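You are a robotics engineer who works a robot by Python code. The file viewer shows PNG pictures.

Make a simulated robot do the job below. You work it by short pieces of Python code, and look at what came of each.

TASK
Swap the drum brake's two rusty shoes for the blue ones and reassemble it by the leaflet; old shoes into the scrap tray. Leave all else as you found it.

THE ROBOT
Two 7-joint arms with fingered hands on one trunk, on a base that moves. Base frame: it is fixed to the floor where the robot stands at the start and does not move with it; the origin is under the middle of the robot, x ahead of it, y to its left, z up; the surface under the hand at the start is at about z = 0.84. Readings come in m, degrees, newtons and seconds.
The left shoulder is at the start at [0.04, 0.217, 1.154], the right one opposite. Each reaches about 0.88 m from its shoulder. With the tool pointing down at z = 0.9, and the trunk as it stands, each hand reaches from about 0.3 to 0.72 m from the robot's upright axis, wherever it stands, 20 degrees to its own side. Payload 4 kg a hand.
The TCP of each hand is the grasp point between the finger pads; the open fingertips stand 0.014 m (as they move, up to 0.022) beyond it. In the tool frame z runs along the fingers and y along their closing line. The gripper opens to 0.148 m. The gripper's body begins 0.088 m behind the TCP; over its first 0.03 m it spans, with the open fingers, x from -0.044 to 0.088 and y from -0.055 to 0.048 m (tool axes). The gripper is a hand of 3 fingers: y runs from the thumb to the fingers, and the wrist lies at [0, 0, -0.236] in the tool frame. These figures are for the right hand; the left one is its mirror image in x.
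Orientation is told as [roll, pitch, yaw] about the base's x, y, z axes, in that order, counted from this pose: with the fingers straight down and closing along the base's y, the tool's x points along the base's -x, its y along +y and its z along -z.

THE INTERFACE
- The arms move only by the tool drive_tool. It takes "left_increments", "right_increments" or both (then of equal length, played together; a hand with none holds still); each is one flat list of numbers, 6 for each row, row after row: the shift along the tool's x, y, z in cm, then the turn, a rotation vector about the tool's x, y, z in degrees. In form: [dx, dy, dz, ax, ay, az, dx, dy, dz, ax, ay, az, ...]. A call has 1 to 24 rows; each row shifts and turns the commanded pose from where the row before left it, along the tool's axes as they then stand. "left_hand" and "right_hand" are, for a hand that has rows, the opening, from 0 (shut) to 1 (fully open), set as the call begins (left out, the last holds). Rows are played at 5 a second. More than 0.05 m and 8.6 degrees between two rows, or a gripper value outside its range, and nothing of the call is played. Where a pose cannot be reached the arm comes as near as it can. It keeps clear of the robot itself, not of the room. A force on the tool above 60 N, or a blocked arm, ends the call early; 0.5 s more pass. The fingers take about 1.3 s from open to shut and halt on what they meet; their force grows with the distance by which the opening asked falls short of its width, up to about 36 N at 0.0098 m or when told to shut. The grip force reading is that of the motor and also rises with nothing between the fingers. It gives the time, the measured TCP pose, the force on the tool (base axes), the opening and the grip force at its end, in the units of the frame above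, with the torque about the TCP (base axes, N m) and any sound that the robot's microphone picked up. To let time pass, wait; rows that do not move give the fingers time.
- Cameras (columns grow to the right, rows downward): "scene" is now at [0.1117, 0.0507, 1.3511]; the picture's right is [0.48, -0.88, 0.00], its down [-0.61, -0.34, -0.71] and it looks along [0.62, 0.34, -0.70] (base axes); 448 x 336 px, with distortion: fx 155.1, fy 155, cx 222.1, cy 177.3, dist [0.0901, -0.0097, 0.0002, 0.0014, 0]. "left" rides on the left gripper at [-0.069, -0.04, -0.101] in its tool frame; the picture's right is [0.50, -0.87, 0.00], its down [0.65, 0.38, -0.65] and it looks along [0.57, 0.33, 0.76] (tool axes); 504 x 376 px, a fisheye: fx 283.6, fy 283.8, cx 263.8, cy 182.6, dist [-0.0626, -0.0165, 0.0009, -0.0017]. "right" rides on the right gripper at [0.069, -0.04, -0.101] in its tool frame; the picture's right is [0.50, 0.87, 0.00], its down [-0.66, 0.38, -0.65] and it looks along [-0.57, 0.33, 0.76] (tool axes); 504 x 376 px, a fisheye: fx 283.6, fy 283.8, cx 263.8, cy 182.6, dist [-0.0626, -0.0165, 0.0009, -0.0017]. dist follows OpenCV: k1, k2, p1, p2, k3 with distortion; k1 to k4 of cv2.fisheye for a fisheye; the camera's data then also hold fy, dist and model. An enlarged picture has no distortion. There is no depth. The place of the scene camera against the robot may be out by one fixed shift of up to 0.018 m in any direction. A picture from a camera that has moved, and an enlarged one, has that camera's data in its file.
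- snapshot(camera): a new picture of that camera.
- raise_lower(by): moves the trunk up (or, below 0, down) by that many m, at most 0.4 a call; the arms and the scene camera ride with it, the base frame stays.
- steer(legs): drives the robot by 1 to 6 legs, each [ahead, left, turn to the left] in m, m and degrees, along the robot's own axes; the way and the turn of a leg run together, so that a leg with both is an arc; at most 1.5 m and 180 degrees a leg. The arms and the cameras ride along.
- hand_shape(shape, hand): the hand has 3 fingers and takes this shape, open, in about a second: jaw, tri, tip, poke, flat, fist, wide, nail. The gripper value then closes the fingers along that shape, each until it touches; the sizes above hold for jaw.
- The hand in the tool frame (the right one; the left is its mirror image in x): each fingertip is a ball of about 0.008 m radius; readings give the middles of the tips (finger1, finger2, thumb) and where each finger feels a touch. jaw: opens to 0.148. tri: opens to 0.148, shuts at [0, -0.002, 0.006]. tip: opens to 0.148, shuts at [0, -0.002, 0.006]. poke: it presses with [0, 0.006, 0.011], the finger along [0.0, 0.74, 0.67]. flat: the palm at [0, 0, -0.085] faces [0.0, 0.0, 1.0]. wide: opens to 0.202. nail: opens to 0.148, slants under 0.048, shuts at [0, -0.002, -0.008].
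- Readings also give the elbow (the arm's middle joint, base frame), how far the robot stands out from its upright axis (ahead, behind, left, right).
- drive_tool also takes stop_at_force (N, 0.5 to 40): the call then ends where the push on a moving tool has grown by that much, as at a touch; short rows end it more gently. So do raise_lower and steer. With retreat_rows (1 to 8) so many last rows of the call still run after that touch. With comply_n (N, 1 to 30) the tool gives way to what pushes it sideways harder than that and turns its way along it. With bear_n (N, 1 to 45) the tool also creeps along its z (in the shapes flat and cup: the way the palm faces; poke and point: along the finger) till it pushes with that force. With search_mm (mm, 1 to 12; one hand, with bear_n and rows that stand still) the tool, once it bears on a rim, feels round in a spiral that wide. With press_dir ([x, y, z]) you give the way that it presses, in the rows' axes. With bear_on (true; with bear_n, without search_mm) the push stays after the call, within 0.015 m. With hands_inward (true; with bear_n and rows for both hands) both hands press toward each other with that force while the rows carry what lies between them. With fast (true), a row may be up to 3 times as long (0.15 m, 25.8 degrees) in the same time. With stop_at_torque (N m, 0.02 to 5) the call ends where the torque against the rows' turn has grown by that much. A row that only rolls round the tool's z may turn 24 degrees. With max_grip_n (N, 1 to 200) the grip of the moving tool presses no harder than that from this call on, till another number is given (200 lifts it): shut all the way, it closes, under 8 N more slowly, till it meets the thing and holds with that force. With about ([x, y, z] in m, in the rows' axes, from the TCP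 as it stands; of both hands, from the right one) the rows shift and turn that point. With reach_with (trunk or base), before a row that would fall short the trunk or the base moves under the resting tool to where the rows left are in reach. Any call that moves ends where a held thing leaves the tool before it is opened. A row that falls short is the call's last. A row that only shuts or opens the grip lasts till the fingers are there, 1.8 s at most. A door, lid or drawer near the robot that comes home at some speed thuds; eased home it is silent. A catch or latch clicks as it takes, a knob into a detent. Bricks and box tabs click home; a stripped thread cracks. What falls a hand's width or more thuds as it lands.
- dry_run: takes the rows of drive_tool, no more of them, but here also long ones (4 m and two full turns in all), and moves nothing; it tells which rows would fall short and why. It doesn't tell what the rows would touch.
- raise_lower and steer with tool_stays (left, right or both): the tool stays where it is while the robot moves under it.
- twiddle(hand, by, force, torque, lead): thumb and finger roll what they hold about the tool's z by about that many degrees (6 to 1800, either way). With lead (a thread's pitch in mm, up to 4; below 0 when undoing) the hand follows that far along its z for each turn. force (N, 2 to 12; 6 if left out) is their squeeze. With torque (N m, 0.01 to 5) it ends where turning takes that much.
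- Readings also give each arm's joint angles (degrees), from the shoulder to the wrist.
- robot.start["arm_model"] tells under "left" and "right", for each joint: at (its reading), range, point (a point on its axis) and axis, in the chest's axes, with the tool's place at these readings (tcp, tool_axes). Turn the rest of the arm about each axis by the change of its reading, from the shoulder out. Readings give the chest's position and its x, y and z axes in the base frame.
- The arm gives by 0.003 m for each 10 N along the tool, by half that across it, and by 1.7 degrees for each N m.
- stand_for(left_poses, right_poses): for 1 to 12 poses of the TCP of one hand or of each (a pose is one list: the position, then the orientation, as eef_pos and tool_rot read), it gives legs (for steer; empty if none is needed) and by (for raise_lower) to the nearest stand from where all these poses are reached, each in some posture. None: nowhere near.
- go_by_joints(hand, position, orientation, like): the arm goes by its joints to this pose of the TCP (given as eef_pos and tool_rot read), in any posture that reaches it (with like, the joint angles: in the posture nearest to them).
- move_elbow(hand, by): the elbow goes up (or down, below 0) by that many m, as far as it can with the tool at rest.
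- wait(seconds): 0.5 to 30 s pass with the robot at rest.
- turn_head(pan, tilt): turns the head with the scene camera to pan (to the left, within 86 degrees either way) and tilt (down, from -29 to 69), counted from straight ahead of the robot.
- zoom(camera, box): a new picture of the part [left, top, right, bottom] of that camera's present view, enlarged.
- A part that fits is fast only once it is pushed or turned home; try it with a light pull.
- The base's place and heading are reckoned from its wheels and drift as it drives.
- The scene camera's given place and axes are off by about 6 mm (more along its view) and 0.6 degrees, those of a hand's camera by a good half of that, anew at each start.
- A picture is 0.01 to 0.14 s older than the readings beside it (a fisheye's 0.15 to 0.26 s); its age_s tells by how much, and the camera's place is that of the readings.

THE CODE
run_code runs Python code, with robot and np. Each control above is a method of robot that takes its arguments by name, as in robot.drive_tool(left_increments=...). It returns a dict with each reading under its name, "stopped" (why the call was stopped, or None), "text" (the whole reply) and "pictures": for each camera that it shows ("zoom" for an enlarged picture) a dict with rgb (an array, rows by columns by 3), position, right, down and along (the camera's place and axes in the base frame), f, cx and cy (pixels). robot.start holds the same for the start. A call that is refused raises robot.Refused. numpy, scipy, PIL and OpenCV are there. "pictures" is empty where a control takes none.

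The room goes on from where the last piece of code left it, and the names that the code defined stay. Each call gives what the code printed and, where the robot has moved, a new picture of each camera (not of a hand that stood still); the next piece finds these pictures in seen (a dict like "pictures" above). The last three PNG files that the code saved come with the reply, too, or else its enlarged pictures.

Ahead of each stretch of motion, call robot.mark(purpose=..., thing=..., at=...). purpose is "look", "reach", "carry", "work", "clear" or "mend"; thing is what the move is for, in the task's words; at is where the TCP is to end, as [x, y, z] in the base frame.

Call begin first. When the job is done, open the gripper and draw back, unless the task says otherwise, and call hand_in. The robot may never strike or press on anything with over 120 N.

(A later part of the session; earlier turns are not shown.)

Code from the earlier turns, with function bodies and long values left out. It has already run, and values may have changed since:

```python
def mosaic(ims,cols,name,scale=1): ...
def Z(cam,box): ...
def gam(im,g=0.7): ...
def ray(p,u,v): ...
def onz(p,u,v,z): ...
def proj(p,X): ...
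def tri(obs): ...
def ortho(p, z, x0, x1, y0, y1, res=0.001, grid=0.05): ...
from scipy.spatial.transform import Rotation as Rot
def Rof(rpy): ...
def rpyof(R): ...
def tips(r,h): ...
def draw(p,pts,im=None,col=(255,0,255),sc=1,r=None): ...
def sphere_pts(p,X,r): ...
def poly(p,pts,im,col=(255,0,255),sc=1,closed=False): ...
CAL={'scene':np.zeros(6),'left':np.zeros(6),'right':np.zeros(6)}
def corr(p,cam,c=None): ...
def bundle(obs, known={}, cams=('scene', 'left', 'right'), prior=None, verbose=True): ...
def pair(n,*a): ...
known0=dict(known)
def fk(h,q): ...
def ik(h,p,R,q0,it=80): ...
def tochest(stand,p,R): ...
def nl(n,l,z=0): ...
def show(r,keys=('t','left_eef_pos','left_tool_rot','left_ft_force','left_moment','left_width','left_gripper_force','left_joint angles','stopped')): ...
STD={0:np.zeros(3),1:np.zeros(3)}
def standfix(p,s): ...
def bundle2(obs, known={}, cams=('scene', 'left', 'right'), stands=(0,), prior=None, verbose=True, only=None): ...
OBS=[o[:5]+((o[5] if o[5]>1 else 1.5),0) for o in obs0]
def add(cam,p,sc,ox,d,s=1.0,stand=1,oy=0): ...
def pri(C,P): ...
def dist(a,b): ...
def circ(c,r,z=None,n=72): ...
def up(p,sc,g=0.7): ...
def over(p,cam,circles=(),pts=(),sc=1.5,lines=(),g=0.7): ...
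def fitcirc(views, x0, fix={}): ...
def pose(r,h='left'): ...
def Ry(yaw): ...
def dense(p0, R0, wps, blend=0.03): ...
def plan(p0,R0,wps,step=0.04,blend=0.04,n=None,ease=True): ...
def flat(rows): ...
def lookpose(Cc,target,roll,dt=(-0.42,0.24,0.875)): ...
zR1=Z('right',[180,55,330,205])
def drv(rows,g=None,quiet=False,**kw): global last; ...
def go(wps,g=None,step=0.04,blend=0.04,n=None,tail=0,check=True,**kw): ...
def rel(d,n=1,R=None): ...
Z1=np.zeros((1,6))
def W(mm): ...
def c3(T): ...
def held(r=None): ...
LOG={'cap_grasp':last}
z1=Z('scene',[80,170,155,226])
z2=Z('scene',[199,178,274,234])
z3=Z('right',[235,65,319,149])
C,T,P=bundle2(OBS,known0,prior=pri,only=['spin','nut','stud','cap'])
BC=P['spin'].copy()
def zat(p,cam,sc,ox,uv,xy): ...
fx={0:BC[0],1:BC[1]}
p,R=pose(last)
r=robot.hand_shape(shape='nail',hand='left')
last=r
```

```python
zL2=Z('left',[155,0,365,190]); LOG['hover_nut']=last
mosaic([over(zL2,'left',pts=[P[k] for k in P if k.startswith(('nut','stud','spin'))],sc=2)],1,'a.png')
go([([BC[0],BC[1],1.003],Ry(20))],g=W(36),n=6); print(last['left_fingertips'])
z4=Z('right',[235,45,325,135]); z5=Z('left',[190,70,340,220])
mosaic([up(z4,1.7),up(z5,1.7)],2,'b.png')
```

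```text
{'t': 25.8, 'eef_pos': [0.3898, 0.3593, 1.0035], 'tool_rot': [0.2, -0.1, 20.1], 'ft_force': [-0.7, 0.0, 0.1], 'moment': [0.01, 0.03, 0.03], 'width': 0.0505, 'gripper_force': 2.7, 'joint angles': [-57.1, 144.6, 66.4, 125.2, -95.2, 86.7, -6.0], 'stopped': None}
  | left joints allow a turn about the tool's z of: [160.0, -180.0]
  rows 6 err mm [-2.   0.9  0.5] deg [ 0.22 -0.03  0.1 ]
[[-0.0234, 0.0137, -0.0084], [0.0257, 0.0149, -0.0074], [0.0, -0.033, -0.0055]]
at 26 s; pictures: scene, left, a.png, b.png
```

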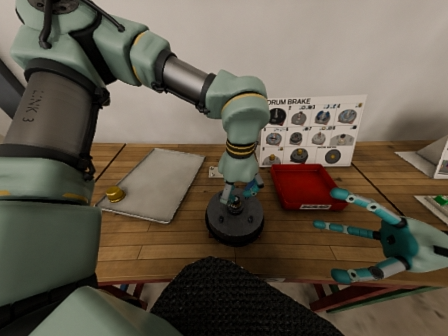

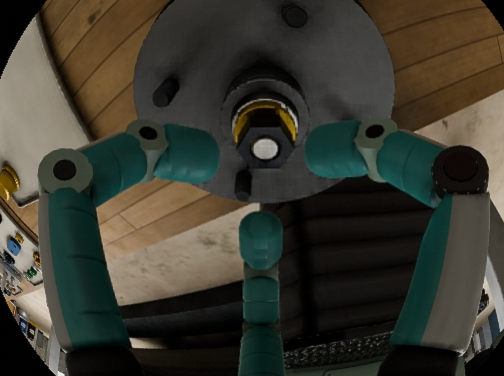

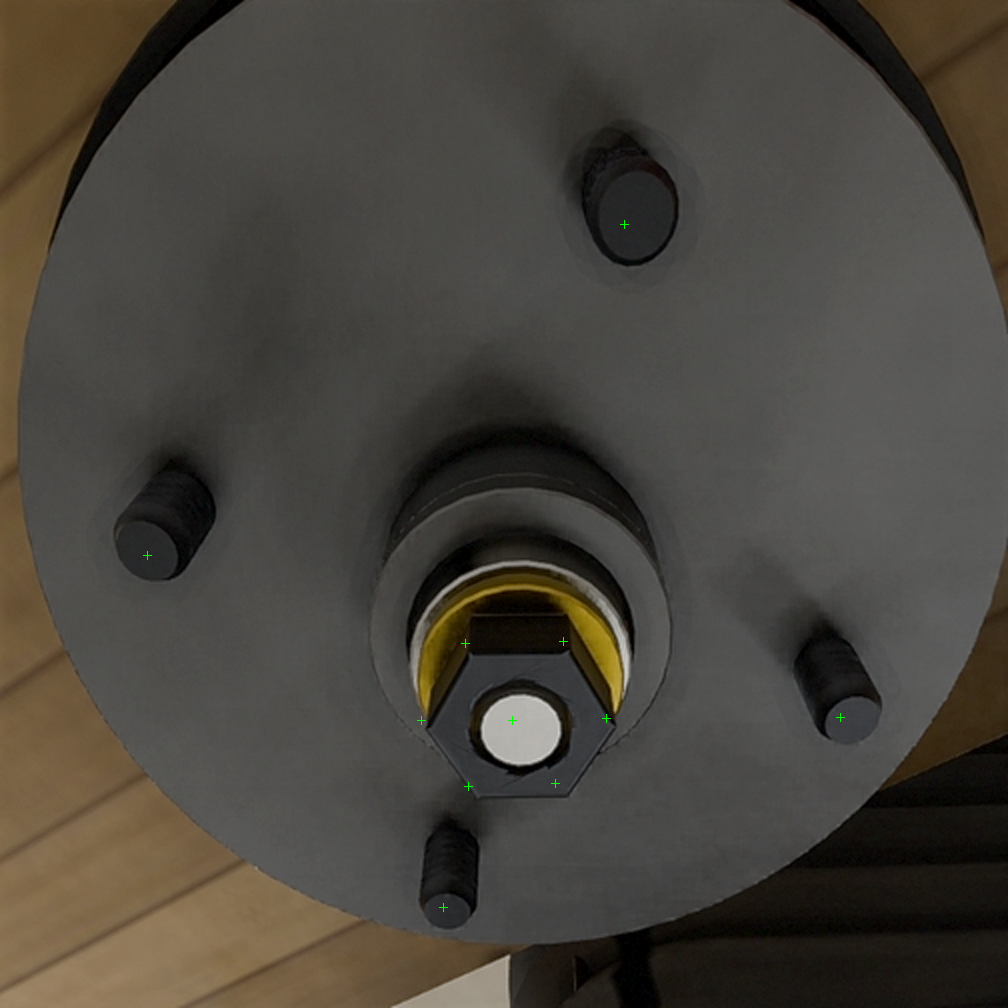

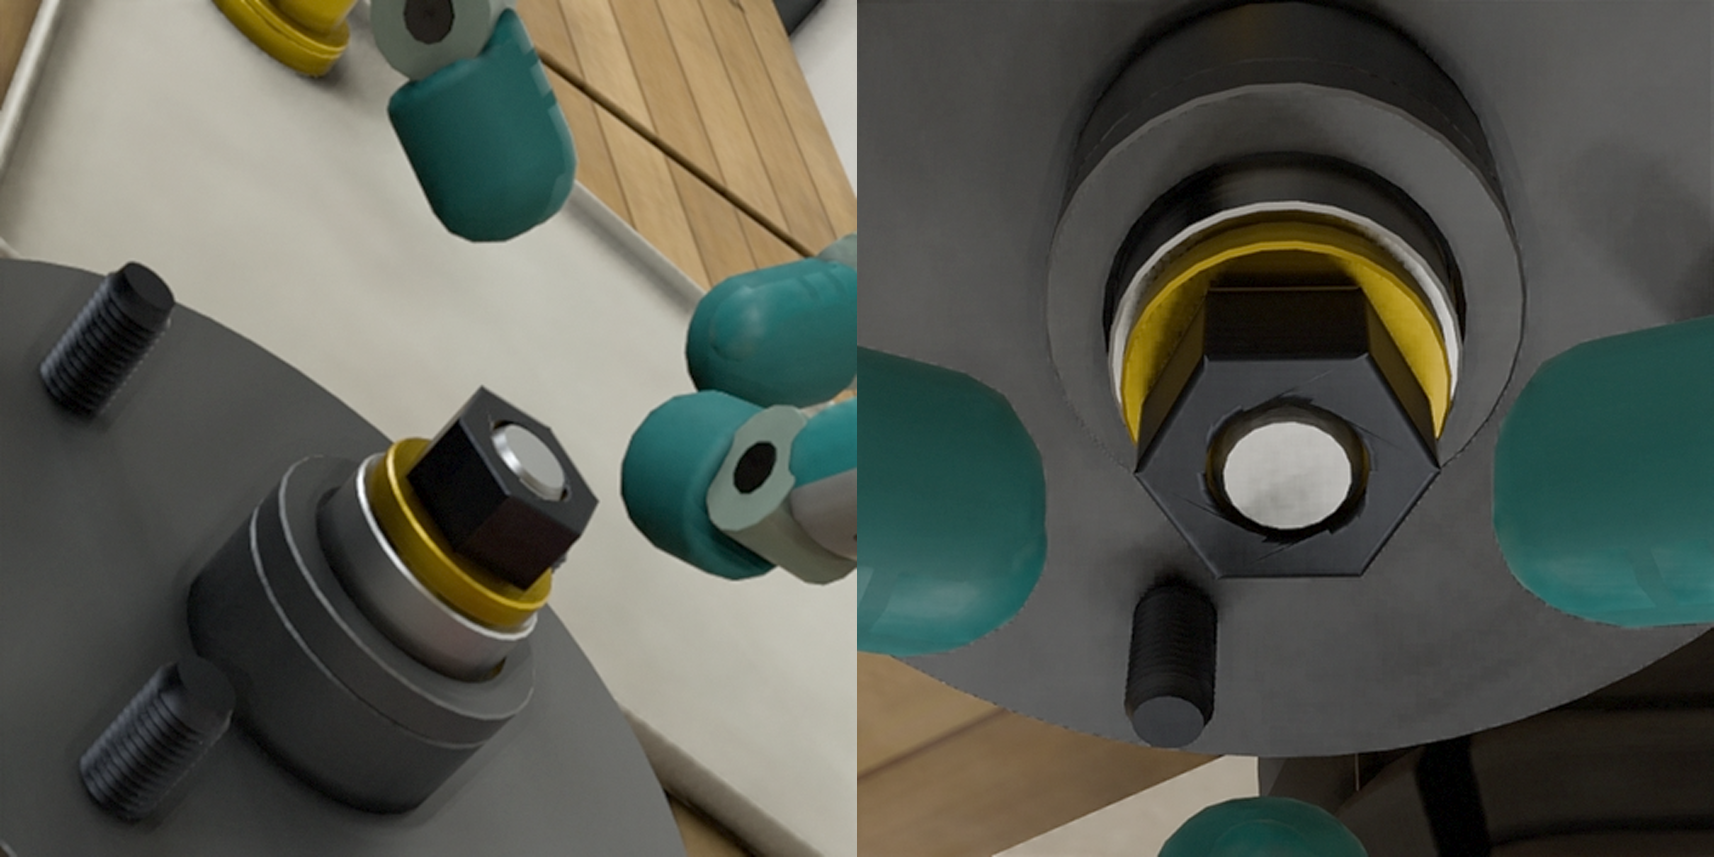

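```python
from scipy.sparse import lil_matrix
FS={'scene':0.,'left':0.,'right':0.}
def corr(p,cam,c=None,fs=None):
    c=CAL[cam] if c is None else c; fs=FS[cam] if fs is None else fs
    A=np.stack([p['right'],p['down'],p['along']],1)
    U,_,Vt=np.linalg.svd(A); A=U@Vt
    B=A@Rot.from_rotvec(c[3:]).as_matrix()
    q=dict(p); q['position']=np.array(p['position'])+A@c[:3]; q['right'],q['down'],q['along']=B.T
    q['f']=p['f']*(1+fs)
    if 'fy' in p: q['fy']=p['fy']*(1+fs)
    return q
def bundle3(obs,known={},prior=None,only=(),stands=(0,),fsig=0.004):
    cams=('scene','left','right')
    names=sorted({o[0] for o in obs if o[0] not in known}); ni={n:i for i,n in enumerate(names)}
    skey=lambda o:(o[1],)+tuple(np.round(o[2]['position'],5))
    shots=sorted({skey(o) for o in obs}); si={s:i for i,s in enumerate(shots)}
    X0=[]
    for n in names:
        oo=[(standfix(corr(o[2],o[1]),STD[o[6]]),o[3],o[4]) for o in obs if o[0]==n]
        X0.append(P[n] if n in P else tri(oo)[0])
    sig={'scene':np.array([.012,.012,.014,.008,.008,.008,fsig]),'left':np.array([.003,.003,.005,.005,.005,.005,fsig]),'right':np.array([.003,.003,.005,.005,.005,.005,fsig])}
    a=21; b=a+3*len(stands); c=b+6*len(shots)
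    groups={}
    for i,o in enumerate(obs): groups.setdefault((id(o[2]),o[0] in known),[]).append(i)
    uv=np.array([[o[3],o[4]] for o in obs]); sg=np.array([o[5] for o in obs])[:,None]
    def unpack(x):
        T=dict(STD); T.update({s:x[a+3*i:a+3*i+3] for i,s in enumerate(stands)})
        Q=dict(known); Q.update({n:x[c+3*i:c+3*i+3] for i,n in enumerate(names)}); return T,Q
    def res(x):
        T,Q=unpack(x); E=np.zeros((len(obs),2))
        for (pid,kn),idx in groups.items():
            o=obs[idx[0]]; k=cams.index(o[1]); j=si[skey(o)]
            q=corr(o[2],o[1],x[7*k:7*k+6]+x[b+6*j:b+6*j+6],x[7*k+6])
            if not kn: q=standfix(q,T[o[6]])
            E[idx]=proj(q,[Q[obs[i][0]] for i in idx])
        r=[((E-uv)/sg).ravel(),x[:21]/np.concatenate([sig[k] for k in cams]),x[a:b]/np.tile([.01,.01,.02],len(stands)),x[b:c]/np.tile([.0003]*3+[.001]*3,len(shots))]
        if prior: r.append(np.array(prior(None,Q)))
        return np.concatenate(r)
    x=np.concatenate([np.append(CAL[k],FS[k]) for k in cams]+[STD[s] for s in stands]+[np.zeros(6*len(shots))]+X0)
    for it in range(4):
        r0=res(x); J=np.stack([(res(x+1e-6*e)-r0)/1e-6 for e in np.eye(len(x))],1); H=J.T@J; dx=-np.linalg.solve(H,J.T@r0); x=x+dx
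        if np.abs(dx).max()<5e-5: break
    sd=np.sqrt(np.diag(np.linalg.inv(H))); T,Q=unpack(x); r0=res(x)
    for i,k in enumerate(cams):
        CAL[k]=x[7*i:7*i+6].copy(); FS[k]=x[7*i+6]; print(k,np.round(CAL[k][:3]*1000,2),np.round(np.degrees(CAL[k][3:]),2),'f%+.2f%%'%(100*FS[k]),'sd',np.round(sd[7*i:7*i+3]*1000,1))
    STD.update(T); P.update(Q)
    for s in stands: print('stand',s,np.round(T[s][:2]*1000,2),round(np.degrees(T[s][2]),3))
    for n in names:
        if n.startswith(tuple(only)): print(n,Q[n],'sd',np.round(sd[c+3*ni[n]:c+3*ni[n]+3]*1000,1))
    e=np.hypot(*r0[:2*len(obs)].reshape(-1,2).T); print('rms',round(float(np.sqrt((e**2).mean())),2),'worst',[(obs[i][0],obs[i][1],round(float(e[i]),1)) for i in np.argsort(-e)[:5]],'shot rms',np.round(np.sqrt((x[b:c].reshape(-1,6)**2).mean(0))*1000,2))
OBS=[o for o in OBS if o[0]!='edge']
def pri(C,P): return [(P['p10'][2]-0.84)/0.004]+[(P['stud%d'%i][2]-P['stud0'][2])/0.0002 for i in (1,2,3)]+[(P['p0%d'%i][2]-P['p00'][2])/0.0003 for i in (1,2,3)]+[(P[k][2]-P['p07'][2])/0.0003 for k in ('p06','p08','p09','h13','h23')]+list((np.mean([P['stud%d'%i] for i in range(4)],0)-P['spin'])[:2]/0.0003)
add('left',zL2,2,0,{'spin':(521,731),'nut20':(468,655),'nut320':(572,653),'nut260':(616,727),'nut200':(568,797),'nut140':(478,798),'nut80':(427,729),'stud0':(447,910),'stud1':(852,718),'stud2':(147,550),'stud3':(637,216)},1.0)
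add('left',z5,1.7,857,{'spin':(1287,477),'nut20':(1202,358),'nut320':(1368,356),'nut260':(1441,469),'nut200':(1361,577),'nut140':(1216,577),'nut80':(1136,472),'stud0':(1168,721)},1.2)
add('right',z4,1.7,0,{'spin':(535,457),'nut140':(482,386),'nut20':(598,502),'nut260':(510,496),'nut200':(459,419),'stud0':(148,286),'stud1':(204,686)},2)
bundle3(OBS,known0,pri,only=['spin','stud','cap'])
print(pose(last)[0],z5['position'])
```

```text
scene [ 4.3  -5.07  7.05] [-0.25  0.6   0.49] f-0.04% sd [1.1 1.  1.8]
left [-1.9  -3.64 10.73] [-0.08  0.12  0.38] f-0.06% sd [0.9 1.1 0.8]
right [ 2.41  0.3  -0.72] [ 0.21 -0.13  0.2 ] f+0.07% sd [0.7 0.8 1.5]
stand 0 [-0.71  1.16] 0.028
cap [0.3917 0.3586 0.9908] sd [0.8 0.7 0.9]
spin [0.3921 0.3589 0.9837] sd [0.8 0.7 0.8]
stud0 [0.3373 0.384  0.9541] sd [0.8 0.8 0.8]
stud1 [0.3673 0.3043 0.954 ] sd [0.8 0.7 0.8]
stud2 [0.4171 0.4137 0.9541] sd [0.8 0.8 0.8]
stud3 [0.4468 0.3339 0.9542] sd [0.8 0.7 0.8]
rms 0.64 worst [('right0', 'scene', 2.0), ('stud3', 'right', 1.7), ('cap', 'left', 1.7), ('left0', 'scene', 1.5), ('p10', 'right', 1.3)] shot rms [0.21 0.22 0.08 0.73 0.51 0.14]
[0.3898 0.3593 1.0035] [0.4692 0.3448 1.1035]
at 26 s; pictures: none, as the robot has not moved
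```

```python
BC=P['spin'].copy()
def tcp_for(c,yaw,z,off=(0.0003,-0.002)):
    R=Ry(yaw); p=np.array([c[0],c[1],z])-R@np.array([off[0],off[1],0]); return p,R
go([tcp_for(BC,20,0.974)],n=3); print(last['left_fingertips'])
z6=Z('right',[235,55,325,145]); z7=Z('left',[190,90,340,240])
mosaic([up(z6,1.7),up(z7,1.7)],2,'b.png')
```

```text
{'t': 27.4, 'eef_pos': [0.3932, 0.3597, 0.9742], 'tool_rot': [-0.4, 0.3, 20.1], 'ft_force': [0.4, -0.4, -0.7], 'moment': [0.02, 0.0, 0.02], 'width': 0.0373, 'gripper_force': 0.1, 'joint angles': [-61.2, 144.0, 65.4, 126.2, -99.0, 84.2, -3.6], 'stopped': None}
  | left joints allow a turn about the tool's z of: [160.0, -170.0]
  rows 3 err mm [ 1.5 -1.2  0.2] deg [-0.48  0.14  0.1 ]
[[-0.0231, 0.0138, -0.0083], [0.0229, 0.0133, -0.0089], [-0.0002, -0.0248, -0.0079]]
at 27 s; pictures: scene, left, b.png
```

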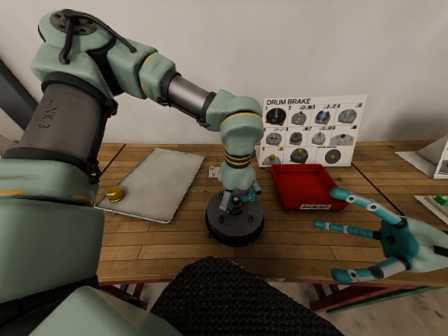

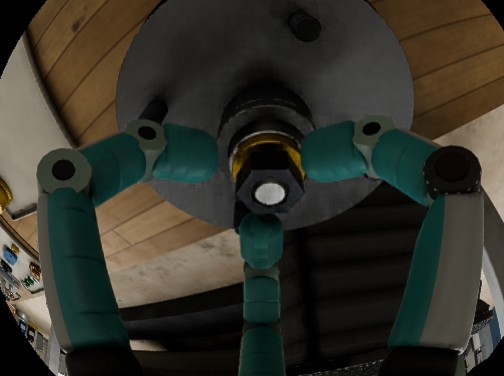

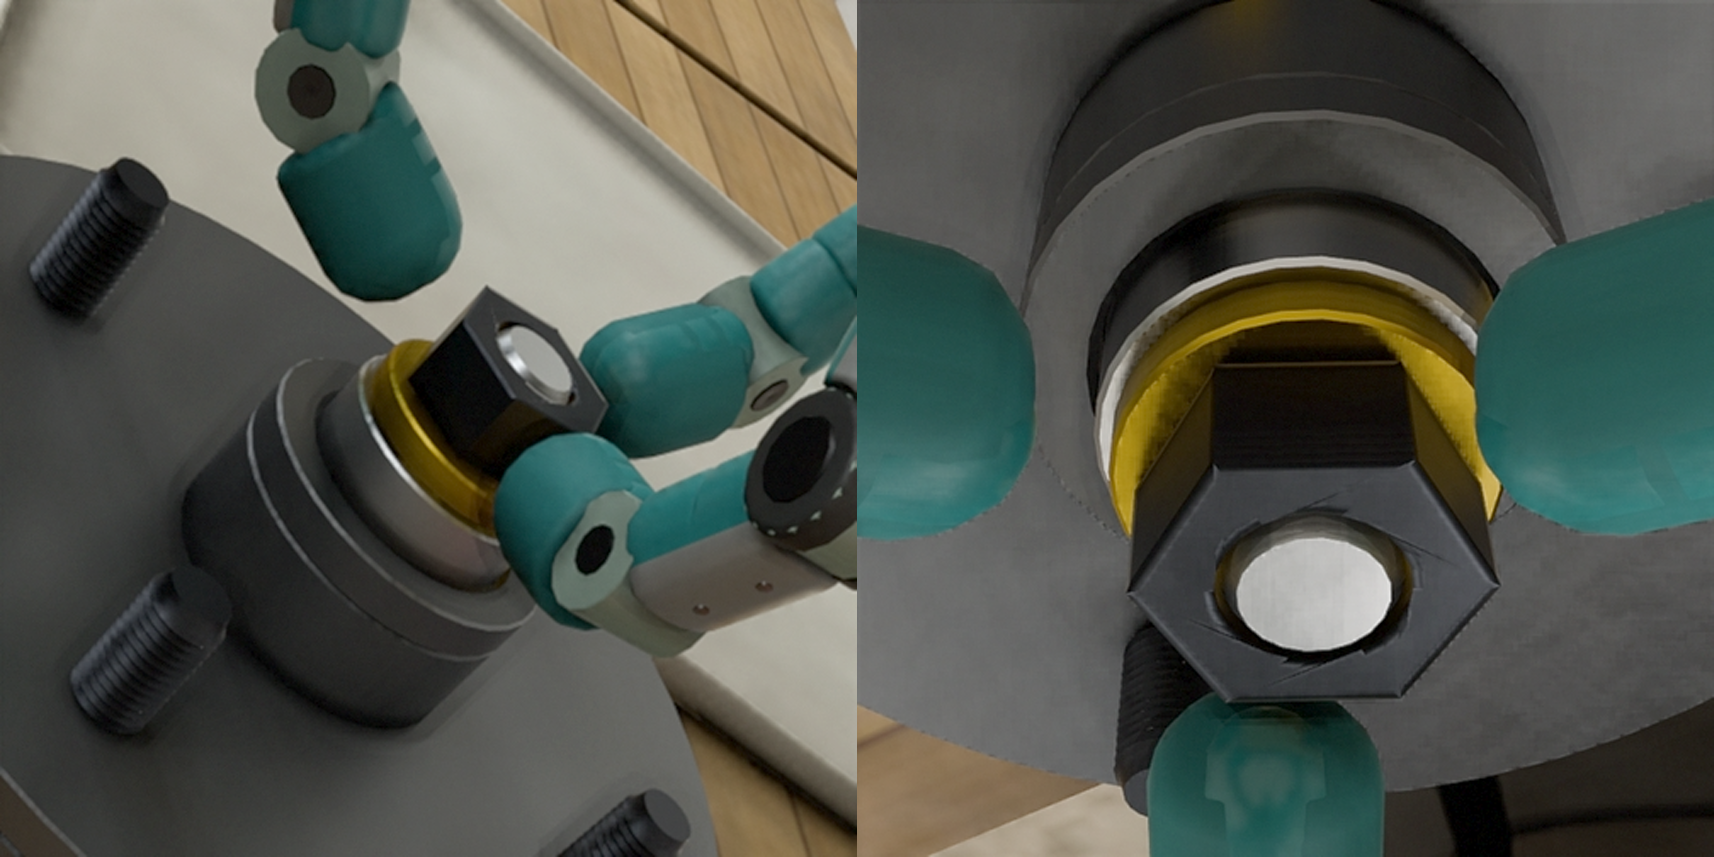

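```python
def intool(X,r=None):
    p,R=pose(r or last); return (np.array(X)-p)@R
def pix(p,cam,X,sc=1.7,ox=0): return np.round((proj(corr(p,cam),X)+0.5)*sc-0.5+[ox,0],1)
print(pix(z7,'left',[P['spin'],P['nut260'],P['nut80']],ox=857),'seen (1315,597) (1500,586) (1128,593)')
print(pix(z6,'right',[P['spin'],P['nut140']]),'seen (540,360) (486,286)')
print('spin in tool',intool(P['spin'])*1000)
T=tips(last,'left')
a=over(z6,'right',sc=1.7,lines=[sphere_pts(corr(z6,'right'),t,0.008) for t in T],pts=[P['spin']]); b=over(z7,'left',sc=1.7,lines=[sphere_pts(corr(z7,'left'),t,0.008) for t in T],pts=[P['spin']])
mosaic([a,b],2,'b.png')
```

```text
[[1312.8  602.9]
 [1500.   590.6]
 [1127.9  597.5]] seen (1315,597) (1500,586) (1128,593)
[[544.4 355.6]
 [488.5 283. ]] seen (540,360) (486,286)
spin in tool [ 1.3635 -0.4377 -9.5163]
at 27 s; pictures: b.png
```

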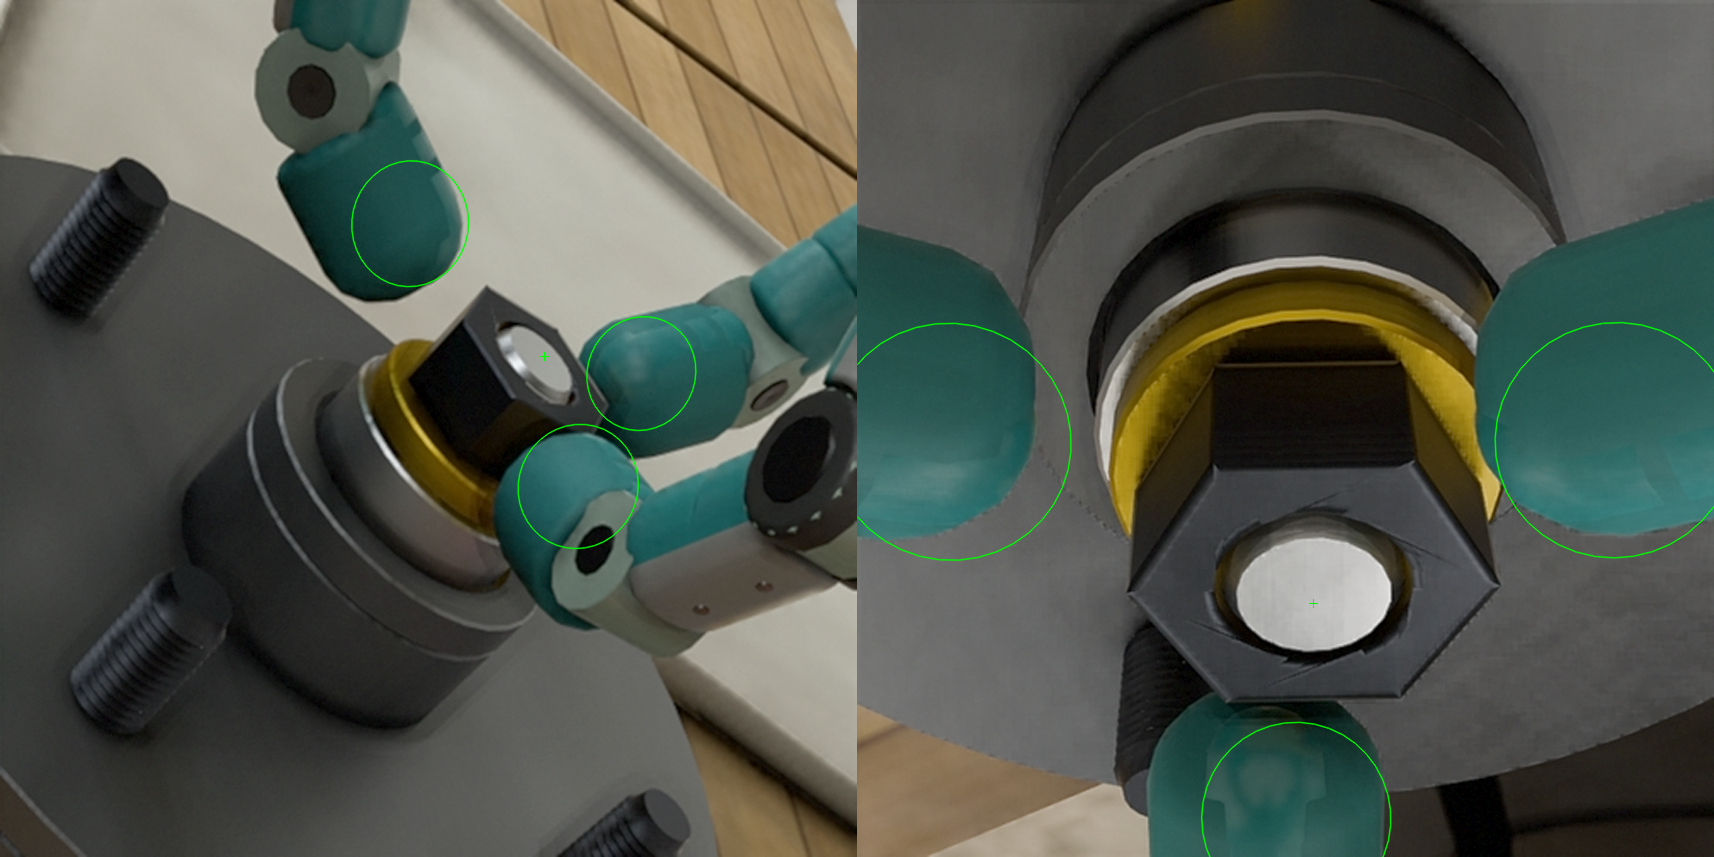

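```python
drv(np.array([[0.24,-0.26,0.25,0,0,0]]))
robot.mark(purpose='work',thing='spindle nut',at=[0.392,0.357,0.985])
LOG['nut_pre']=last
r=robot.twiddle(hand='left',by=-360,force=8,lead=-2); last=r; show(r); print(r['left_fingertips'])
z8=Z('right',[235,55,325,145]); z9=Z('left',[190,90,340,240])
mosaic([up(z8,1.7),up(z9,1.7)],2,'b.png')
```

```text
{'t': 28.1, 'eef_pos': [0.3913, 0.3559, 0.9717], 'tool_rot': [-0.4, 0.3, 20.1], 'ft_force': [0.1, -0.8, -0.6], 'moment': [0.01, 0.0, -0.01], 'width': 0.0373, 'gripper_force': 0.0, 'joint angles': [-61.5, 144.6, 65.5, 126.3, -99.2, 83.8, -2.7], 'stopped': None}
  | left joints allow a turn about the tool's z of: [170.0, -170.0]
{'t': 90.1, 'eef_pos': [0.3902, 0.3568, 0.9736], 'tool_rot': [-0.3, 0.6, 37.4], 'ft_force': [-0.5, 0.3, -0.2], 'moment': [-0.02, 0.0, 0.02], 'width': 0.0307, 'gripper_force': 0.1, 'joint angles': [-56.3, 146.7, 58.8, 126.4, -94.2, 76.7, 15.2], 'stopped': None}
  | left_mean force: [0.3, 0.01, -0.15] / fingers rolled: -360.0 / strokes: 8
[[-0.0218, 0.0118, -0.0074], [0.0191, 0.013, -0.0087], [-0.0009, -0.0241, -0.0083]]
at 90 s; pictures: scene, left, b.png
```

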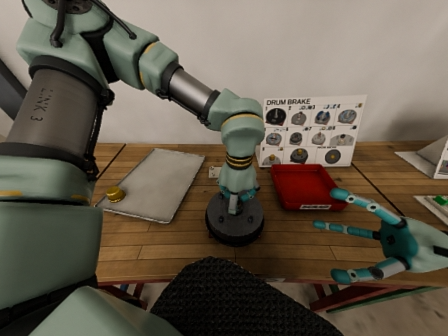

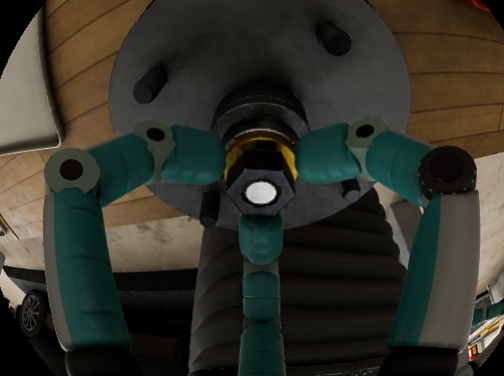

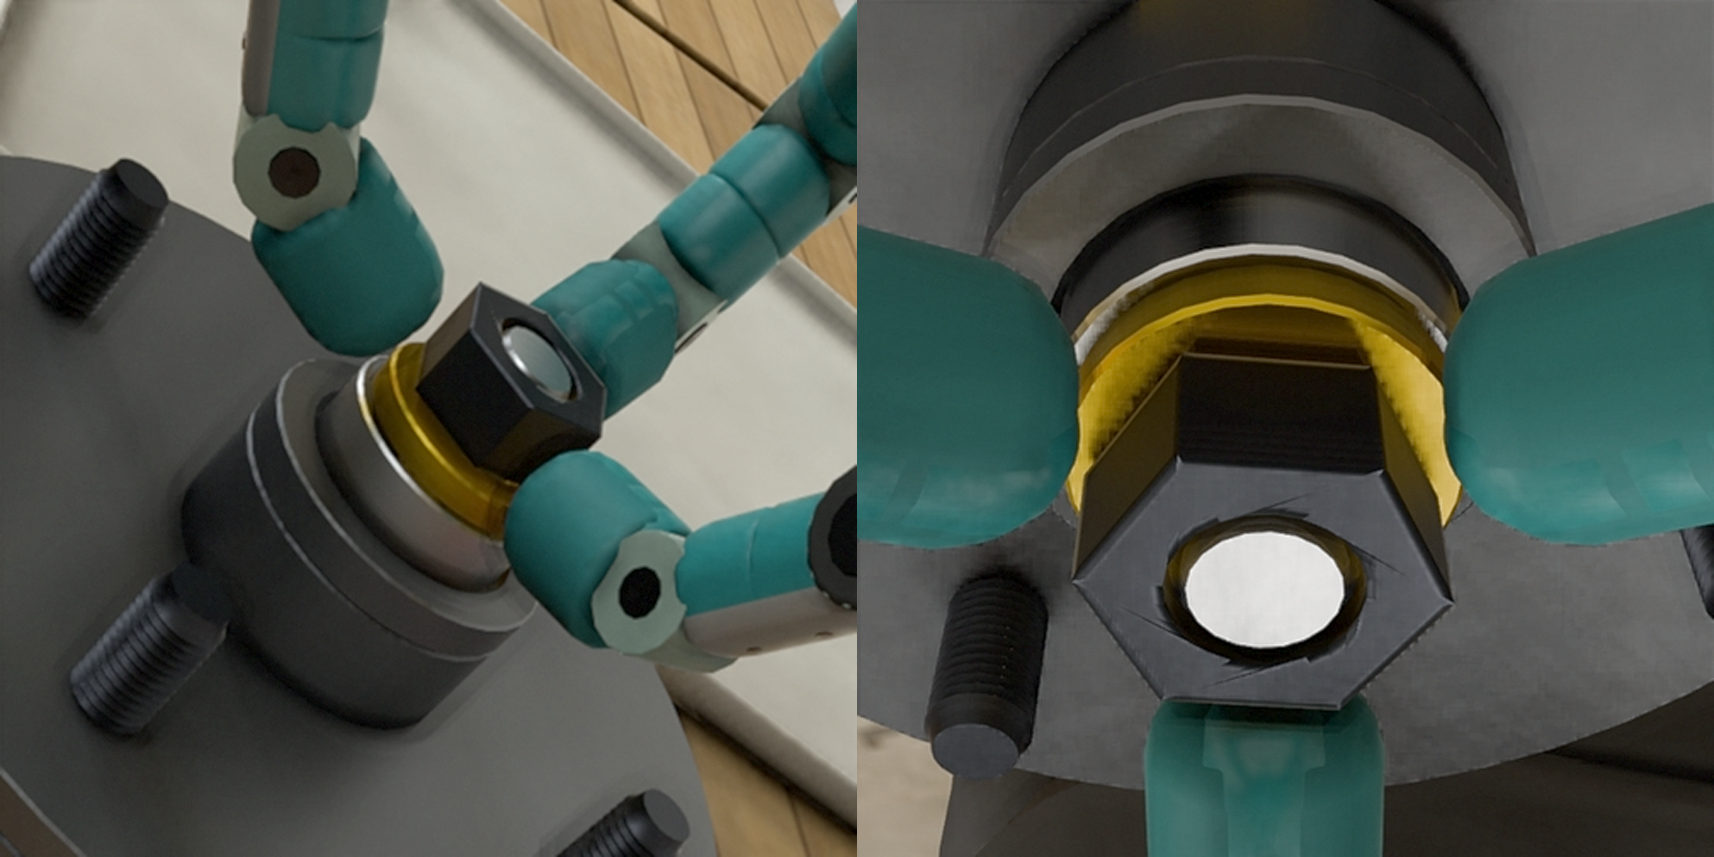

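```python
def T2(*a): return tri([(corr(p,cam),(uv[0]-ox+0.5)/sc-0.5,(uv[1]+0.5)/sc-0.5) for p,cam,sc,ox,uv in a])
def oncyl(p,cam,sc,ox,uv,c,rad,near=True):
    o,d=ray(corr(p,cam),(uv[0]-ox+0.5)/sc-0.5,(uv[1]+0.5)/sc-0.5); a=d[:2]@d[:2]; b=(o[:2]-c[:2])@d[:2]; cc=(o[:2]-c[:2])@(o[:2]-c[:2])-rad**2
    t=(-b+(-1 if near else 1)*np.sqrt(max(b*b-a*cc,0)))/a; return o+t*d
for nm,z,uvs in [('before',z6,[(459,319),(516,399)]),('after',z8,[(469,333),(526,405)])]:
    for uv in uvs:
        X=oncyl(z,'right',1.7,0,uv,BC,0.0139); print(nm,X,np.degrees(np.arctan2(*(X-BC)[1::-1])))
for a,b in [((481,283),(1160,700)),((469,333),(1339,710)),((526,405),(1453,602)),((606,390),(1176,461))]:
    X,e=T2((z8,'right',1.7,0,a),(z9,'left',1.7,857,b)); print(X,e,np.degrees(np.arctan2(*(X-BC)[1::-1])))
print([ (k,P[k]) for k in P if k.startswith('nut')])
```

```text
before [0.3789 0.3546 0.9816] -162.05036925138893
before [0.3898 0.3452 0.9823] -99.36183023837349
after [0.3805 0.3512 0.9823] -146.27927764024136
after [0.3915 0.345  0.9824] -92.51670312705495
[0.3794 0.3643 0.984 ] [0.0009, 0.0009] 156.8417585835413
[0.3795 0.3504 0.9836] [0.0012, 0.0012] -146.11987039173596
[0.3908 0.344  0.9833] [0.0006, 0.0006] -95.15721046060465
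[0.4028 0.3648 0.984 ] [0.0011, 0.0011] 29.027354348046785
[('nut140', array([0.3814, 0.3676, 0.9828])), ('nut20', array([0.4047, 0.3639, 0.9829])), ('nut200', array([0.3791, 0.354 , 0.9829])), ('nut260', array([0.3897, 0.3453, 0.9827])), ('nut320', array([0.4026, 0.35  , 0.9832])), ('nut80', array([0.3943, 0.3723, 0.9828]))]
at 90 s; pictures: none, as the robot has not moved
```

```python
r=drv(Z1,g=0,max_grip_n=10); print(r['left_fingertips']); held()
```

```text
{'t': 92.4, 'eef_pos': [0.3905, 0.3577, 0.9736], 'tool_rot': [-0.4, 0.5, 37.3], 'ft_force': [0.3, 2.0, -0.5], 'moment': [-0.02, -0.01, -0.02], 'width': 0.0209, 'gripper_force': 10.1, 'joint angles': [-56.4, 146.7, 58.8, 126.5, -94.2, 76.6, 15.3], 'stopped': None}
  | left_mean force: [-0.62, 0.65, -0.06] / left_touch: [[-0.0097, 0.0062, -0.0079], [0.0099, 0.0045, -0.0081], [-0.0008, -0.0126, -0.0084]] / left joints allow a turn about the tool's z of: [180.0, -160.0]
[[-0.015, 0.0089, -0.0086], [0.0145, 0.009, -0.0081], [0.0003, -0.0188, -0.0086]]
   left_fingertips centre tool [-0.2 -1. ] r 17.8 base [0.3913 0.3571 0.982 ]
   left_touch centre tool [-0.4 -0.9] r 11.7 base [0.3914 0.3573 0.9817]
at 92 s; pictures: scene, left
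```

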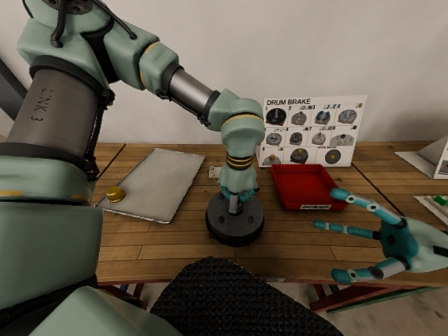

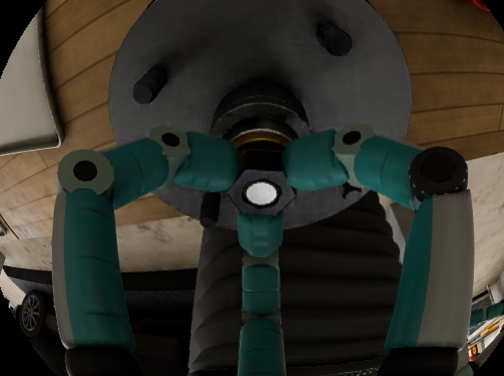

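```python
def roll(deg,dz=0.0,per=22.):
    n=int(np.ceil(abs(deg)/per)); return np.tile([0,0,-dz*100/n,0,0,-deg/n],(n,1))   # deg>0: anticlockwise seen from above; dz>0: up
r=drv(np.vstack([roll(145,0.001),Z1,Z1]),about=[-0.0003,-0.0009,0]); held()
z8=Z('right',[235,55,325,145]); z9=Z('left',[190,90,340,240])
mosaic([up(z8,1.7),up(z9,1.7)],2,'b.png')
```

```text
{'t': 94.5, 'eef_pos': [0.3921, 0.3545, 0.9739], 'tool_rot': [0.7, -0.3, -177.4], 'ft_force': [-1.4, 3.1, 0.0], 'moment': [-0.01, 0.0, -0.03], 'width': 0.0207, 'gripper_force': 9.8, 'joint angles': [-60.3, 145.3, 64.1, 126.0, -97.7, 82.1, 159.9], 'stopped': None}
  | left_mean force: [-0.86, 2.46, 0.05] / left_touch: [[-0.0098, 0.0059, -0.0082], [0.0099, 0.0043, -0.0085], [-0.0003, -0.0144, -0.0063]] / left joints allow a turn about the tool's z of: [330.0, -10.0]
   left_fingertips centre tool [-0.  -1.7] r 17.1 base [0.392  0.3563 0.9821]
   left_touch centre tool [-0.5 -2.1] r 12.3 base [0.3915 0.3567 0.9815]
at 94 s; pictures: scene, left, b.png
```

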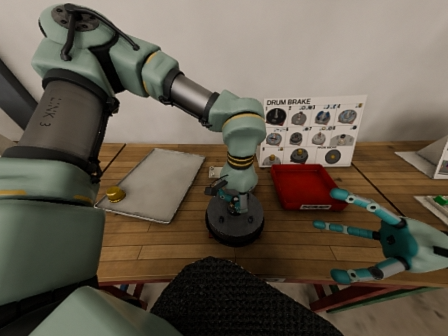

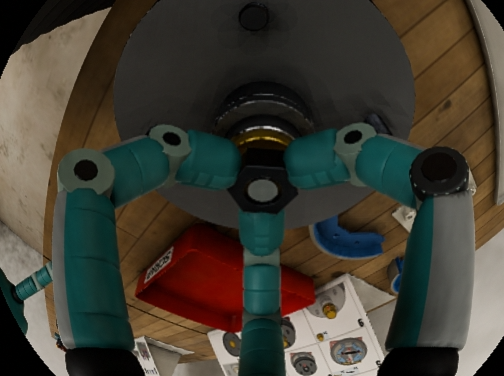

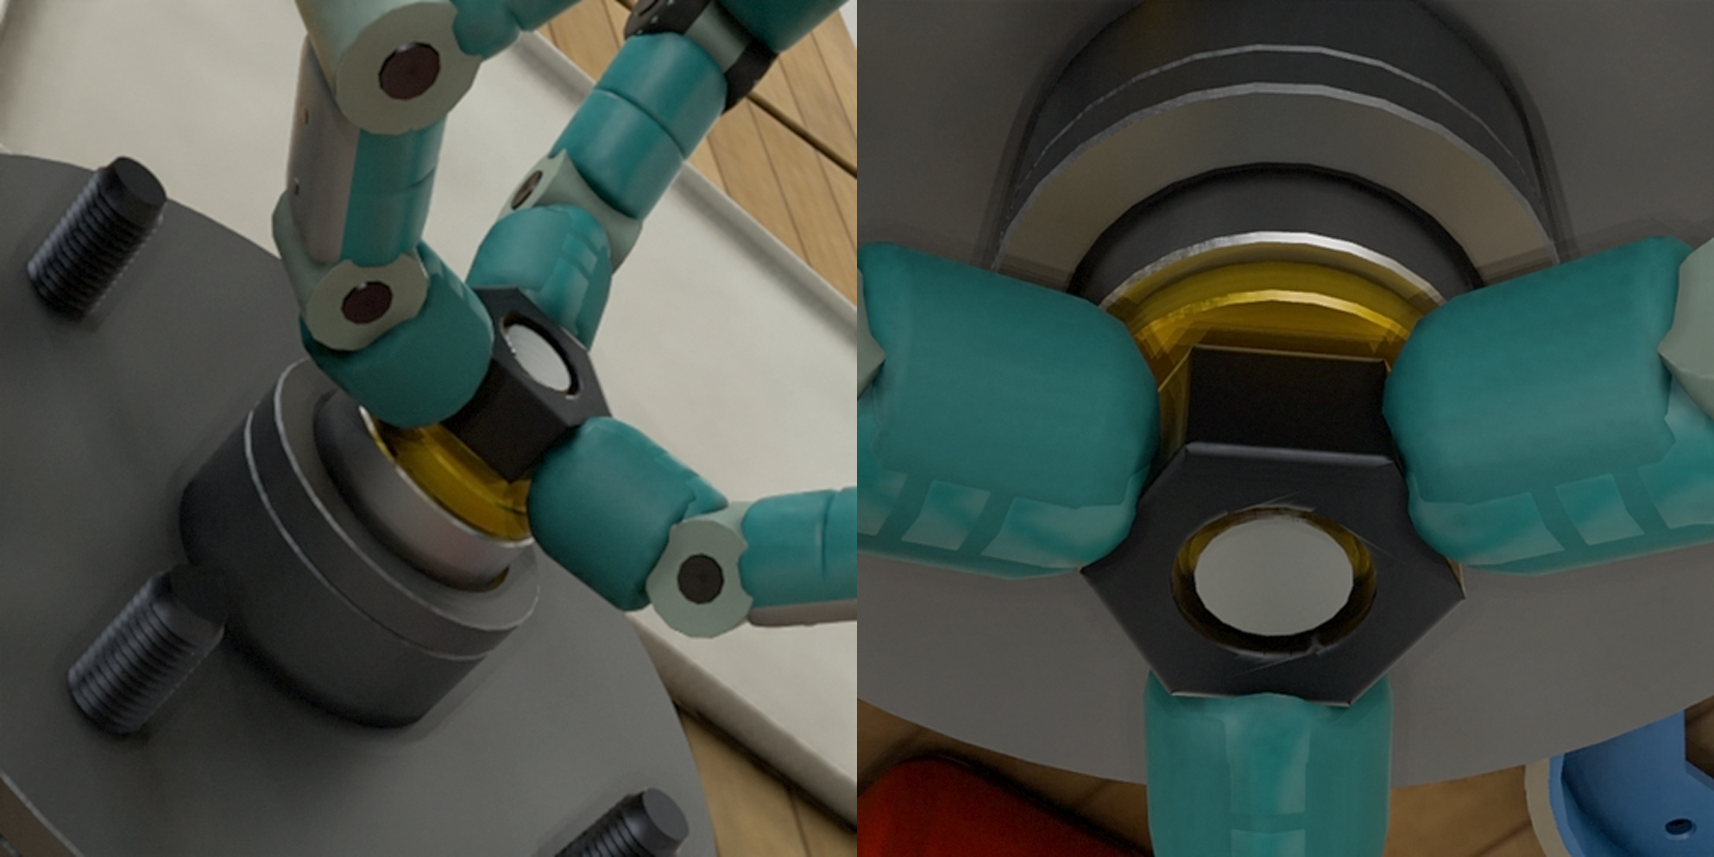

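```python
def brief(r,tag=''):
    print(tag,'t',r['t'],r['left_eef_pos'],r['left_tool_rot'],'F',r.get('left_mean force',r['left_ft_force']),'M',r['left_moment'],'w',r['left_width'],'g',r['left_gripper_force'],'q7',r['left_joint angles'][6],'' if not r['stopped'] else 'STOP '+r['stopped'][:70],('HEARD '+str(r['heard'])) if 'heard' in r else '')
def cen(r=None):
    T=np.array((r or last)['left_fingertips'],float); c,rad=c3(T); return [float(c[0]),float(c[1]),0]
def undo_stroke(down=0.0,rise=0.002,deg=300,back=300):
    c=cen()
    brief(drv(np.vstack([Z1,roll(-back,-down)]),g=W(35),about=c,quiet=True),'back')
    brief(drv(Z1,g=0,max_grip_n=10,quiet=True),'grip'); held(); c=cen()
    brief(drv(np.vstack([roll(deg,rise),Z1,Z1]),about=c,quiet=True),'turn'); held()
undo_stroke(0.001,0.0022)
z8b=Z('right',[235,55,325,145]); z9b=Z('left',[190,90,340,240])
mosaic([up(z8b,1.7),up(z9b,1.7)],2,'b.png')
```

```text
back t 99.0 [0.3925, 0.3552, 0.9739] [-0.1, -0.8, -117.6] F [0.0, 0.2, -0.1] M [0.0, 0.01, -0.02] w 0.036 g 0.0 q7 -140.5  
grip t 100.5 [0.3924, 0.3549, 0.9736] [-0.1, -0.7, -117.7] F [0.27, 0.02, 0.26] M [0.01, 0.05, -0.02] w 0.021 g 6.9 q7 -140.3  
   left_fingertips centre tool [ 0.5 -2.3] r 17.8 base [0.3907 0.3565 0.9821]
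   left_touch centre tool [ 0.1 -1.9] r 11.7 base [0.3908 0.356  0.9818]
turn t 103.9 [0.391, 0.3528, 0.9753] [0.6, -0.1, -177.7] F [-1.73, -0.48, -1.87] M [-0.01, -0.03, -0.07] w 0.0198 g 9.8 q7 159.7  
   left_fingertips centre tool [ 1.1 -1.6] r 17.7 base [0.3921 0.3546 0.9838]
   left_touch centre tool [-0.9 -1.5] r 12.3 base [0.39   0.3543 0.9832]
at 104 s; pictures: scene, b.png
```

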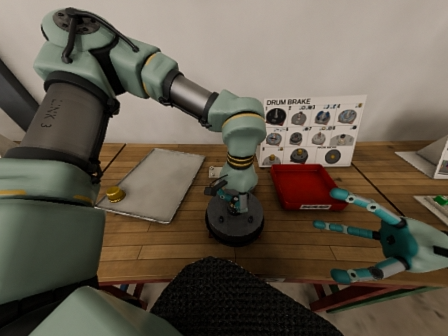

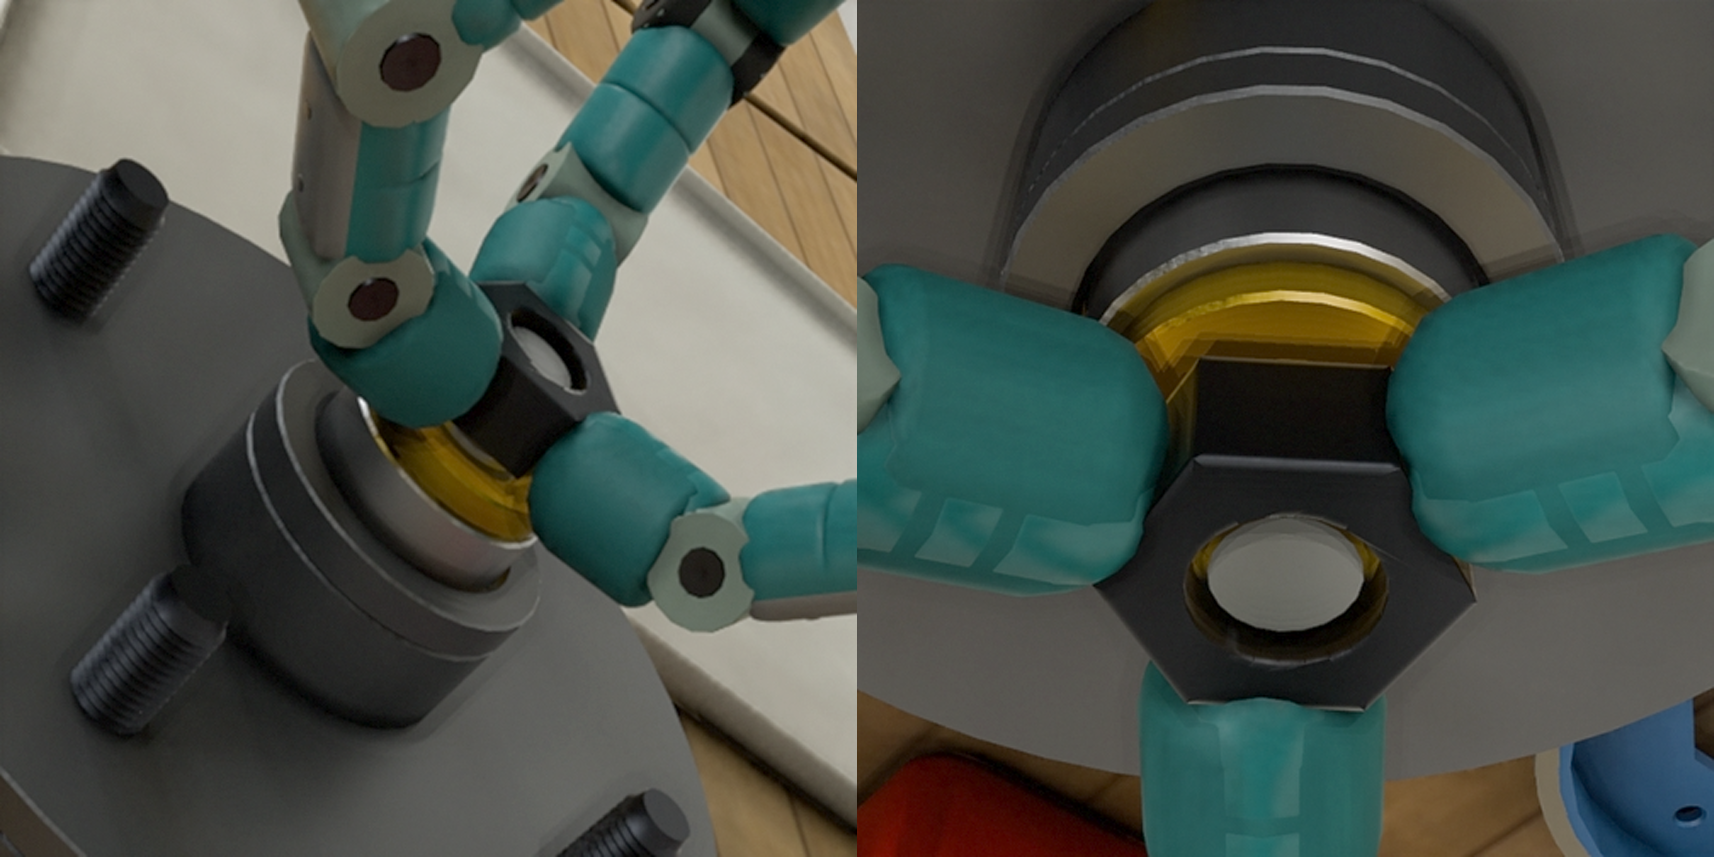

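```python
AX=np.array([0.3915,0.3569,0]); TURN=816
def undo_stroke(down,rise,deg=300,back=300,gain=0.8):
    global TURN
    p,R=pose(last); want=AX-R@np.array([0,-0.001,0]); d=(want-p)*gain; d[2]=0
    rows=roll(-back,-down); rows=np.vstack([Z1,rel(d),rows])
    brief(drv(rows,g=W(35),about=[0,-0.001,0],quiet=True),'back')
    brief(drv(Z1,g=0,max_grip_n=10,quiet=True),'grip'); held()
    r=drv(np.vstack([roll(deg,rise),Z1,Z1]),about=[0,-0.001,0],quiet=True); brief(r,'turn'); TURN+=deg
    return r
r=undo_stroke(0.0015,0.003)
z8b=Z('right',[235,55,325,145]); z9b=Z('left',[190,90,340,240])
mosaic([up(z8b,1.4),up(z9b,1.4)],2,'b.png')
```

```text
back t 108.5 [0.3912, 0.3572, 0.9748] [-0.1, -0.6, -117.6] F [0.0, 0.0, 0.1] M [-0.03, -0.02, -0.03] w 0.0358 g 0.1 q7 -140.5  
grip t 109.9 [0.3916, 0.3576, 0.974] [0.3, -0.9, -117.6] F [-0.08, -0.38, -0.11] M [0.0, 0.05, -0.01] w 0.0213 g 6.4 q7 -140.2  
   left_fingertips centre tool [-1.5 -1.9] r 17.8 base [0.3892 0.3573 0.9824]
   left_touch centre tool [-1.  -0.7] r 12.3 base [0.3905 0.3571 0.9824]
turn t 113.3 [0.3921, 0.3558, 0.9764] [0.5, -0.4, -177.5] F [0.04, -3.41, -2.01] M [0.03, 0.0, 0.01] w 0.0199 g 9.7 q7 159.0
at 113 s; pictures: scene, b.png
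```

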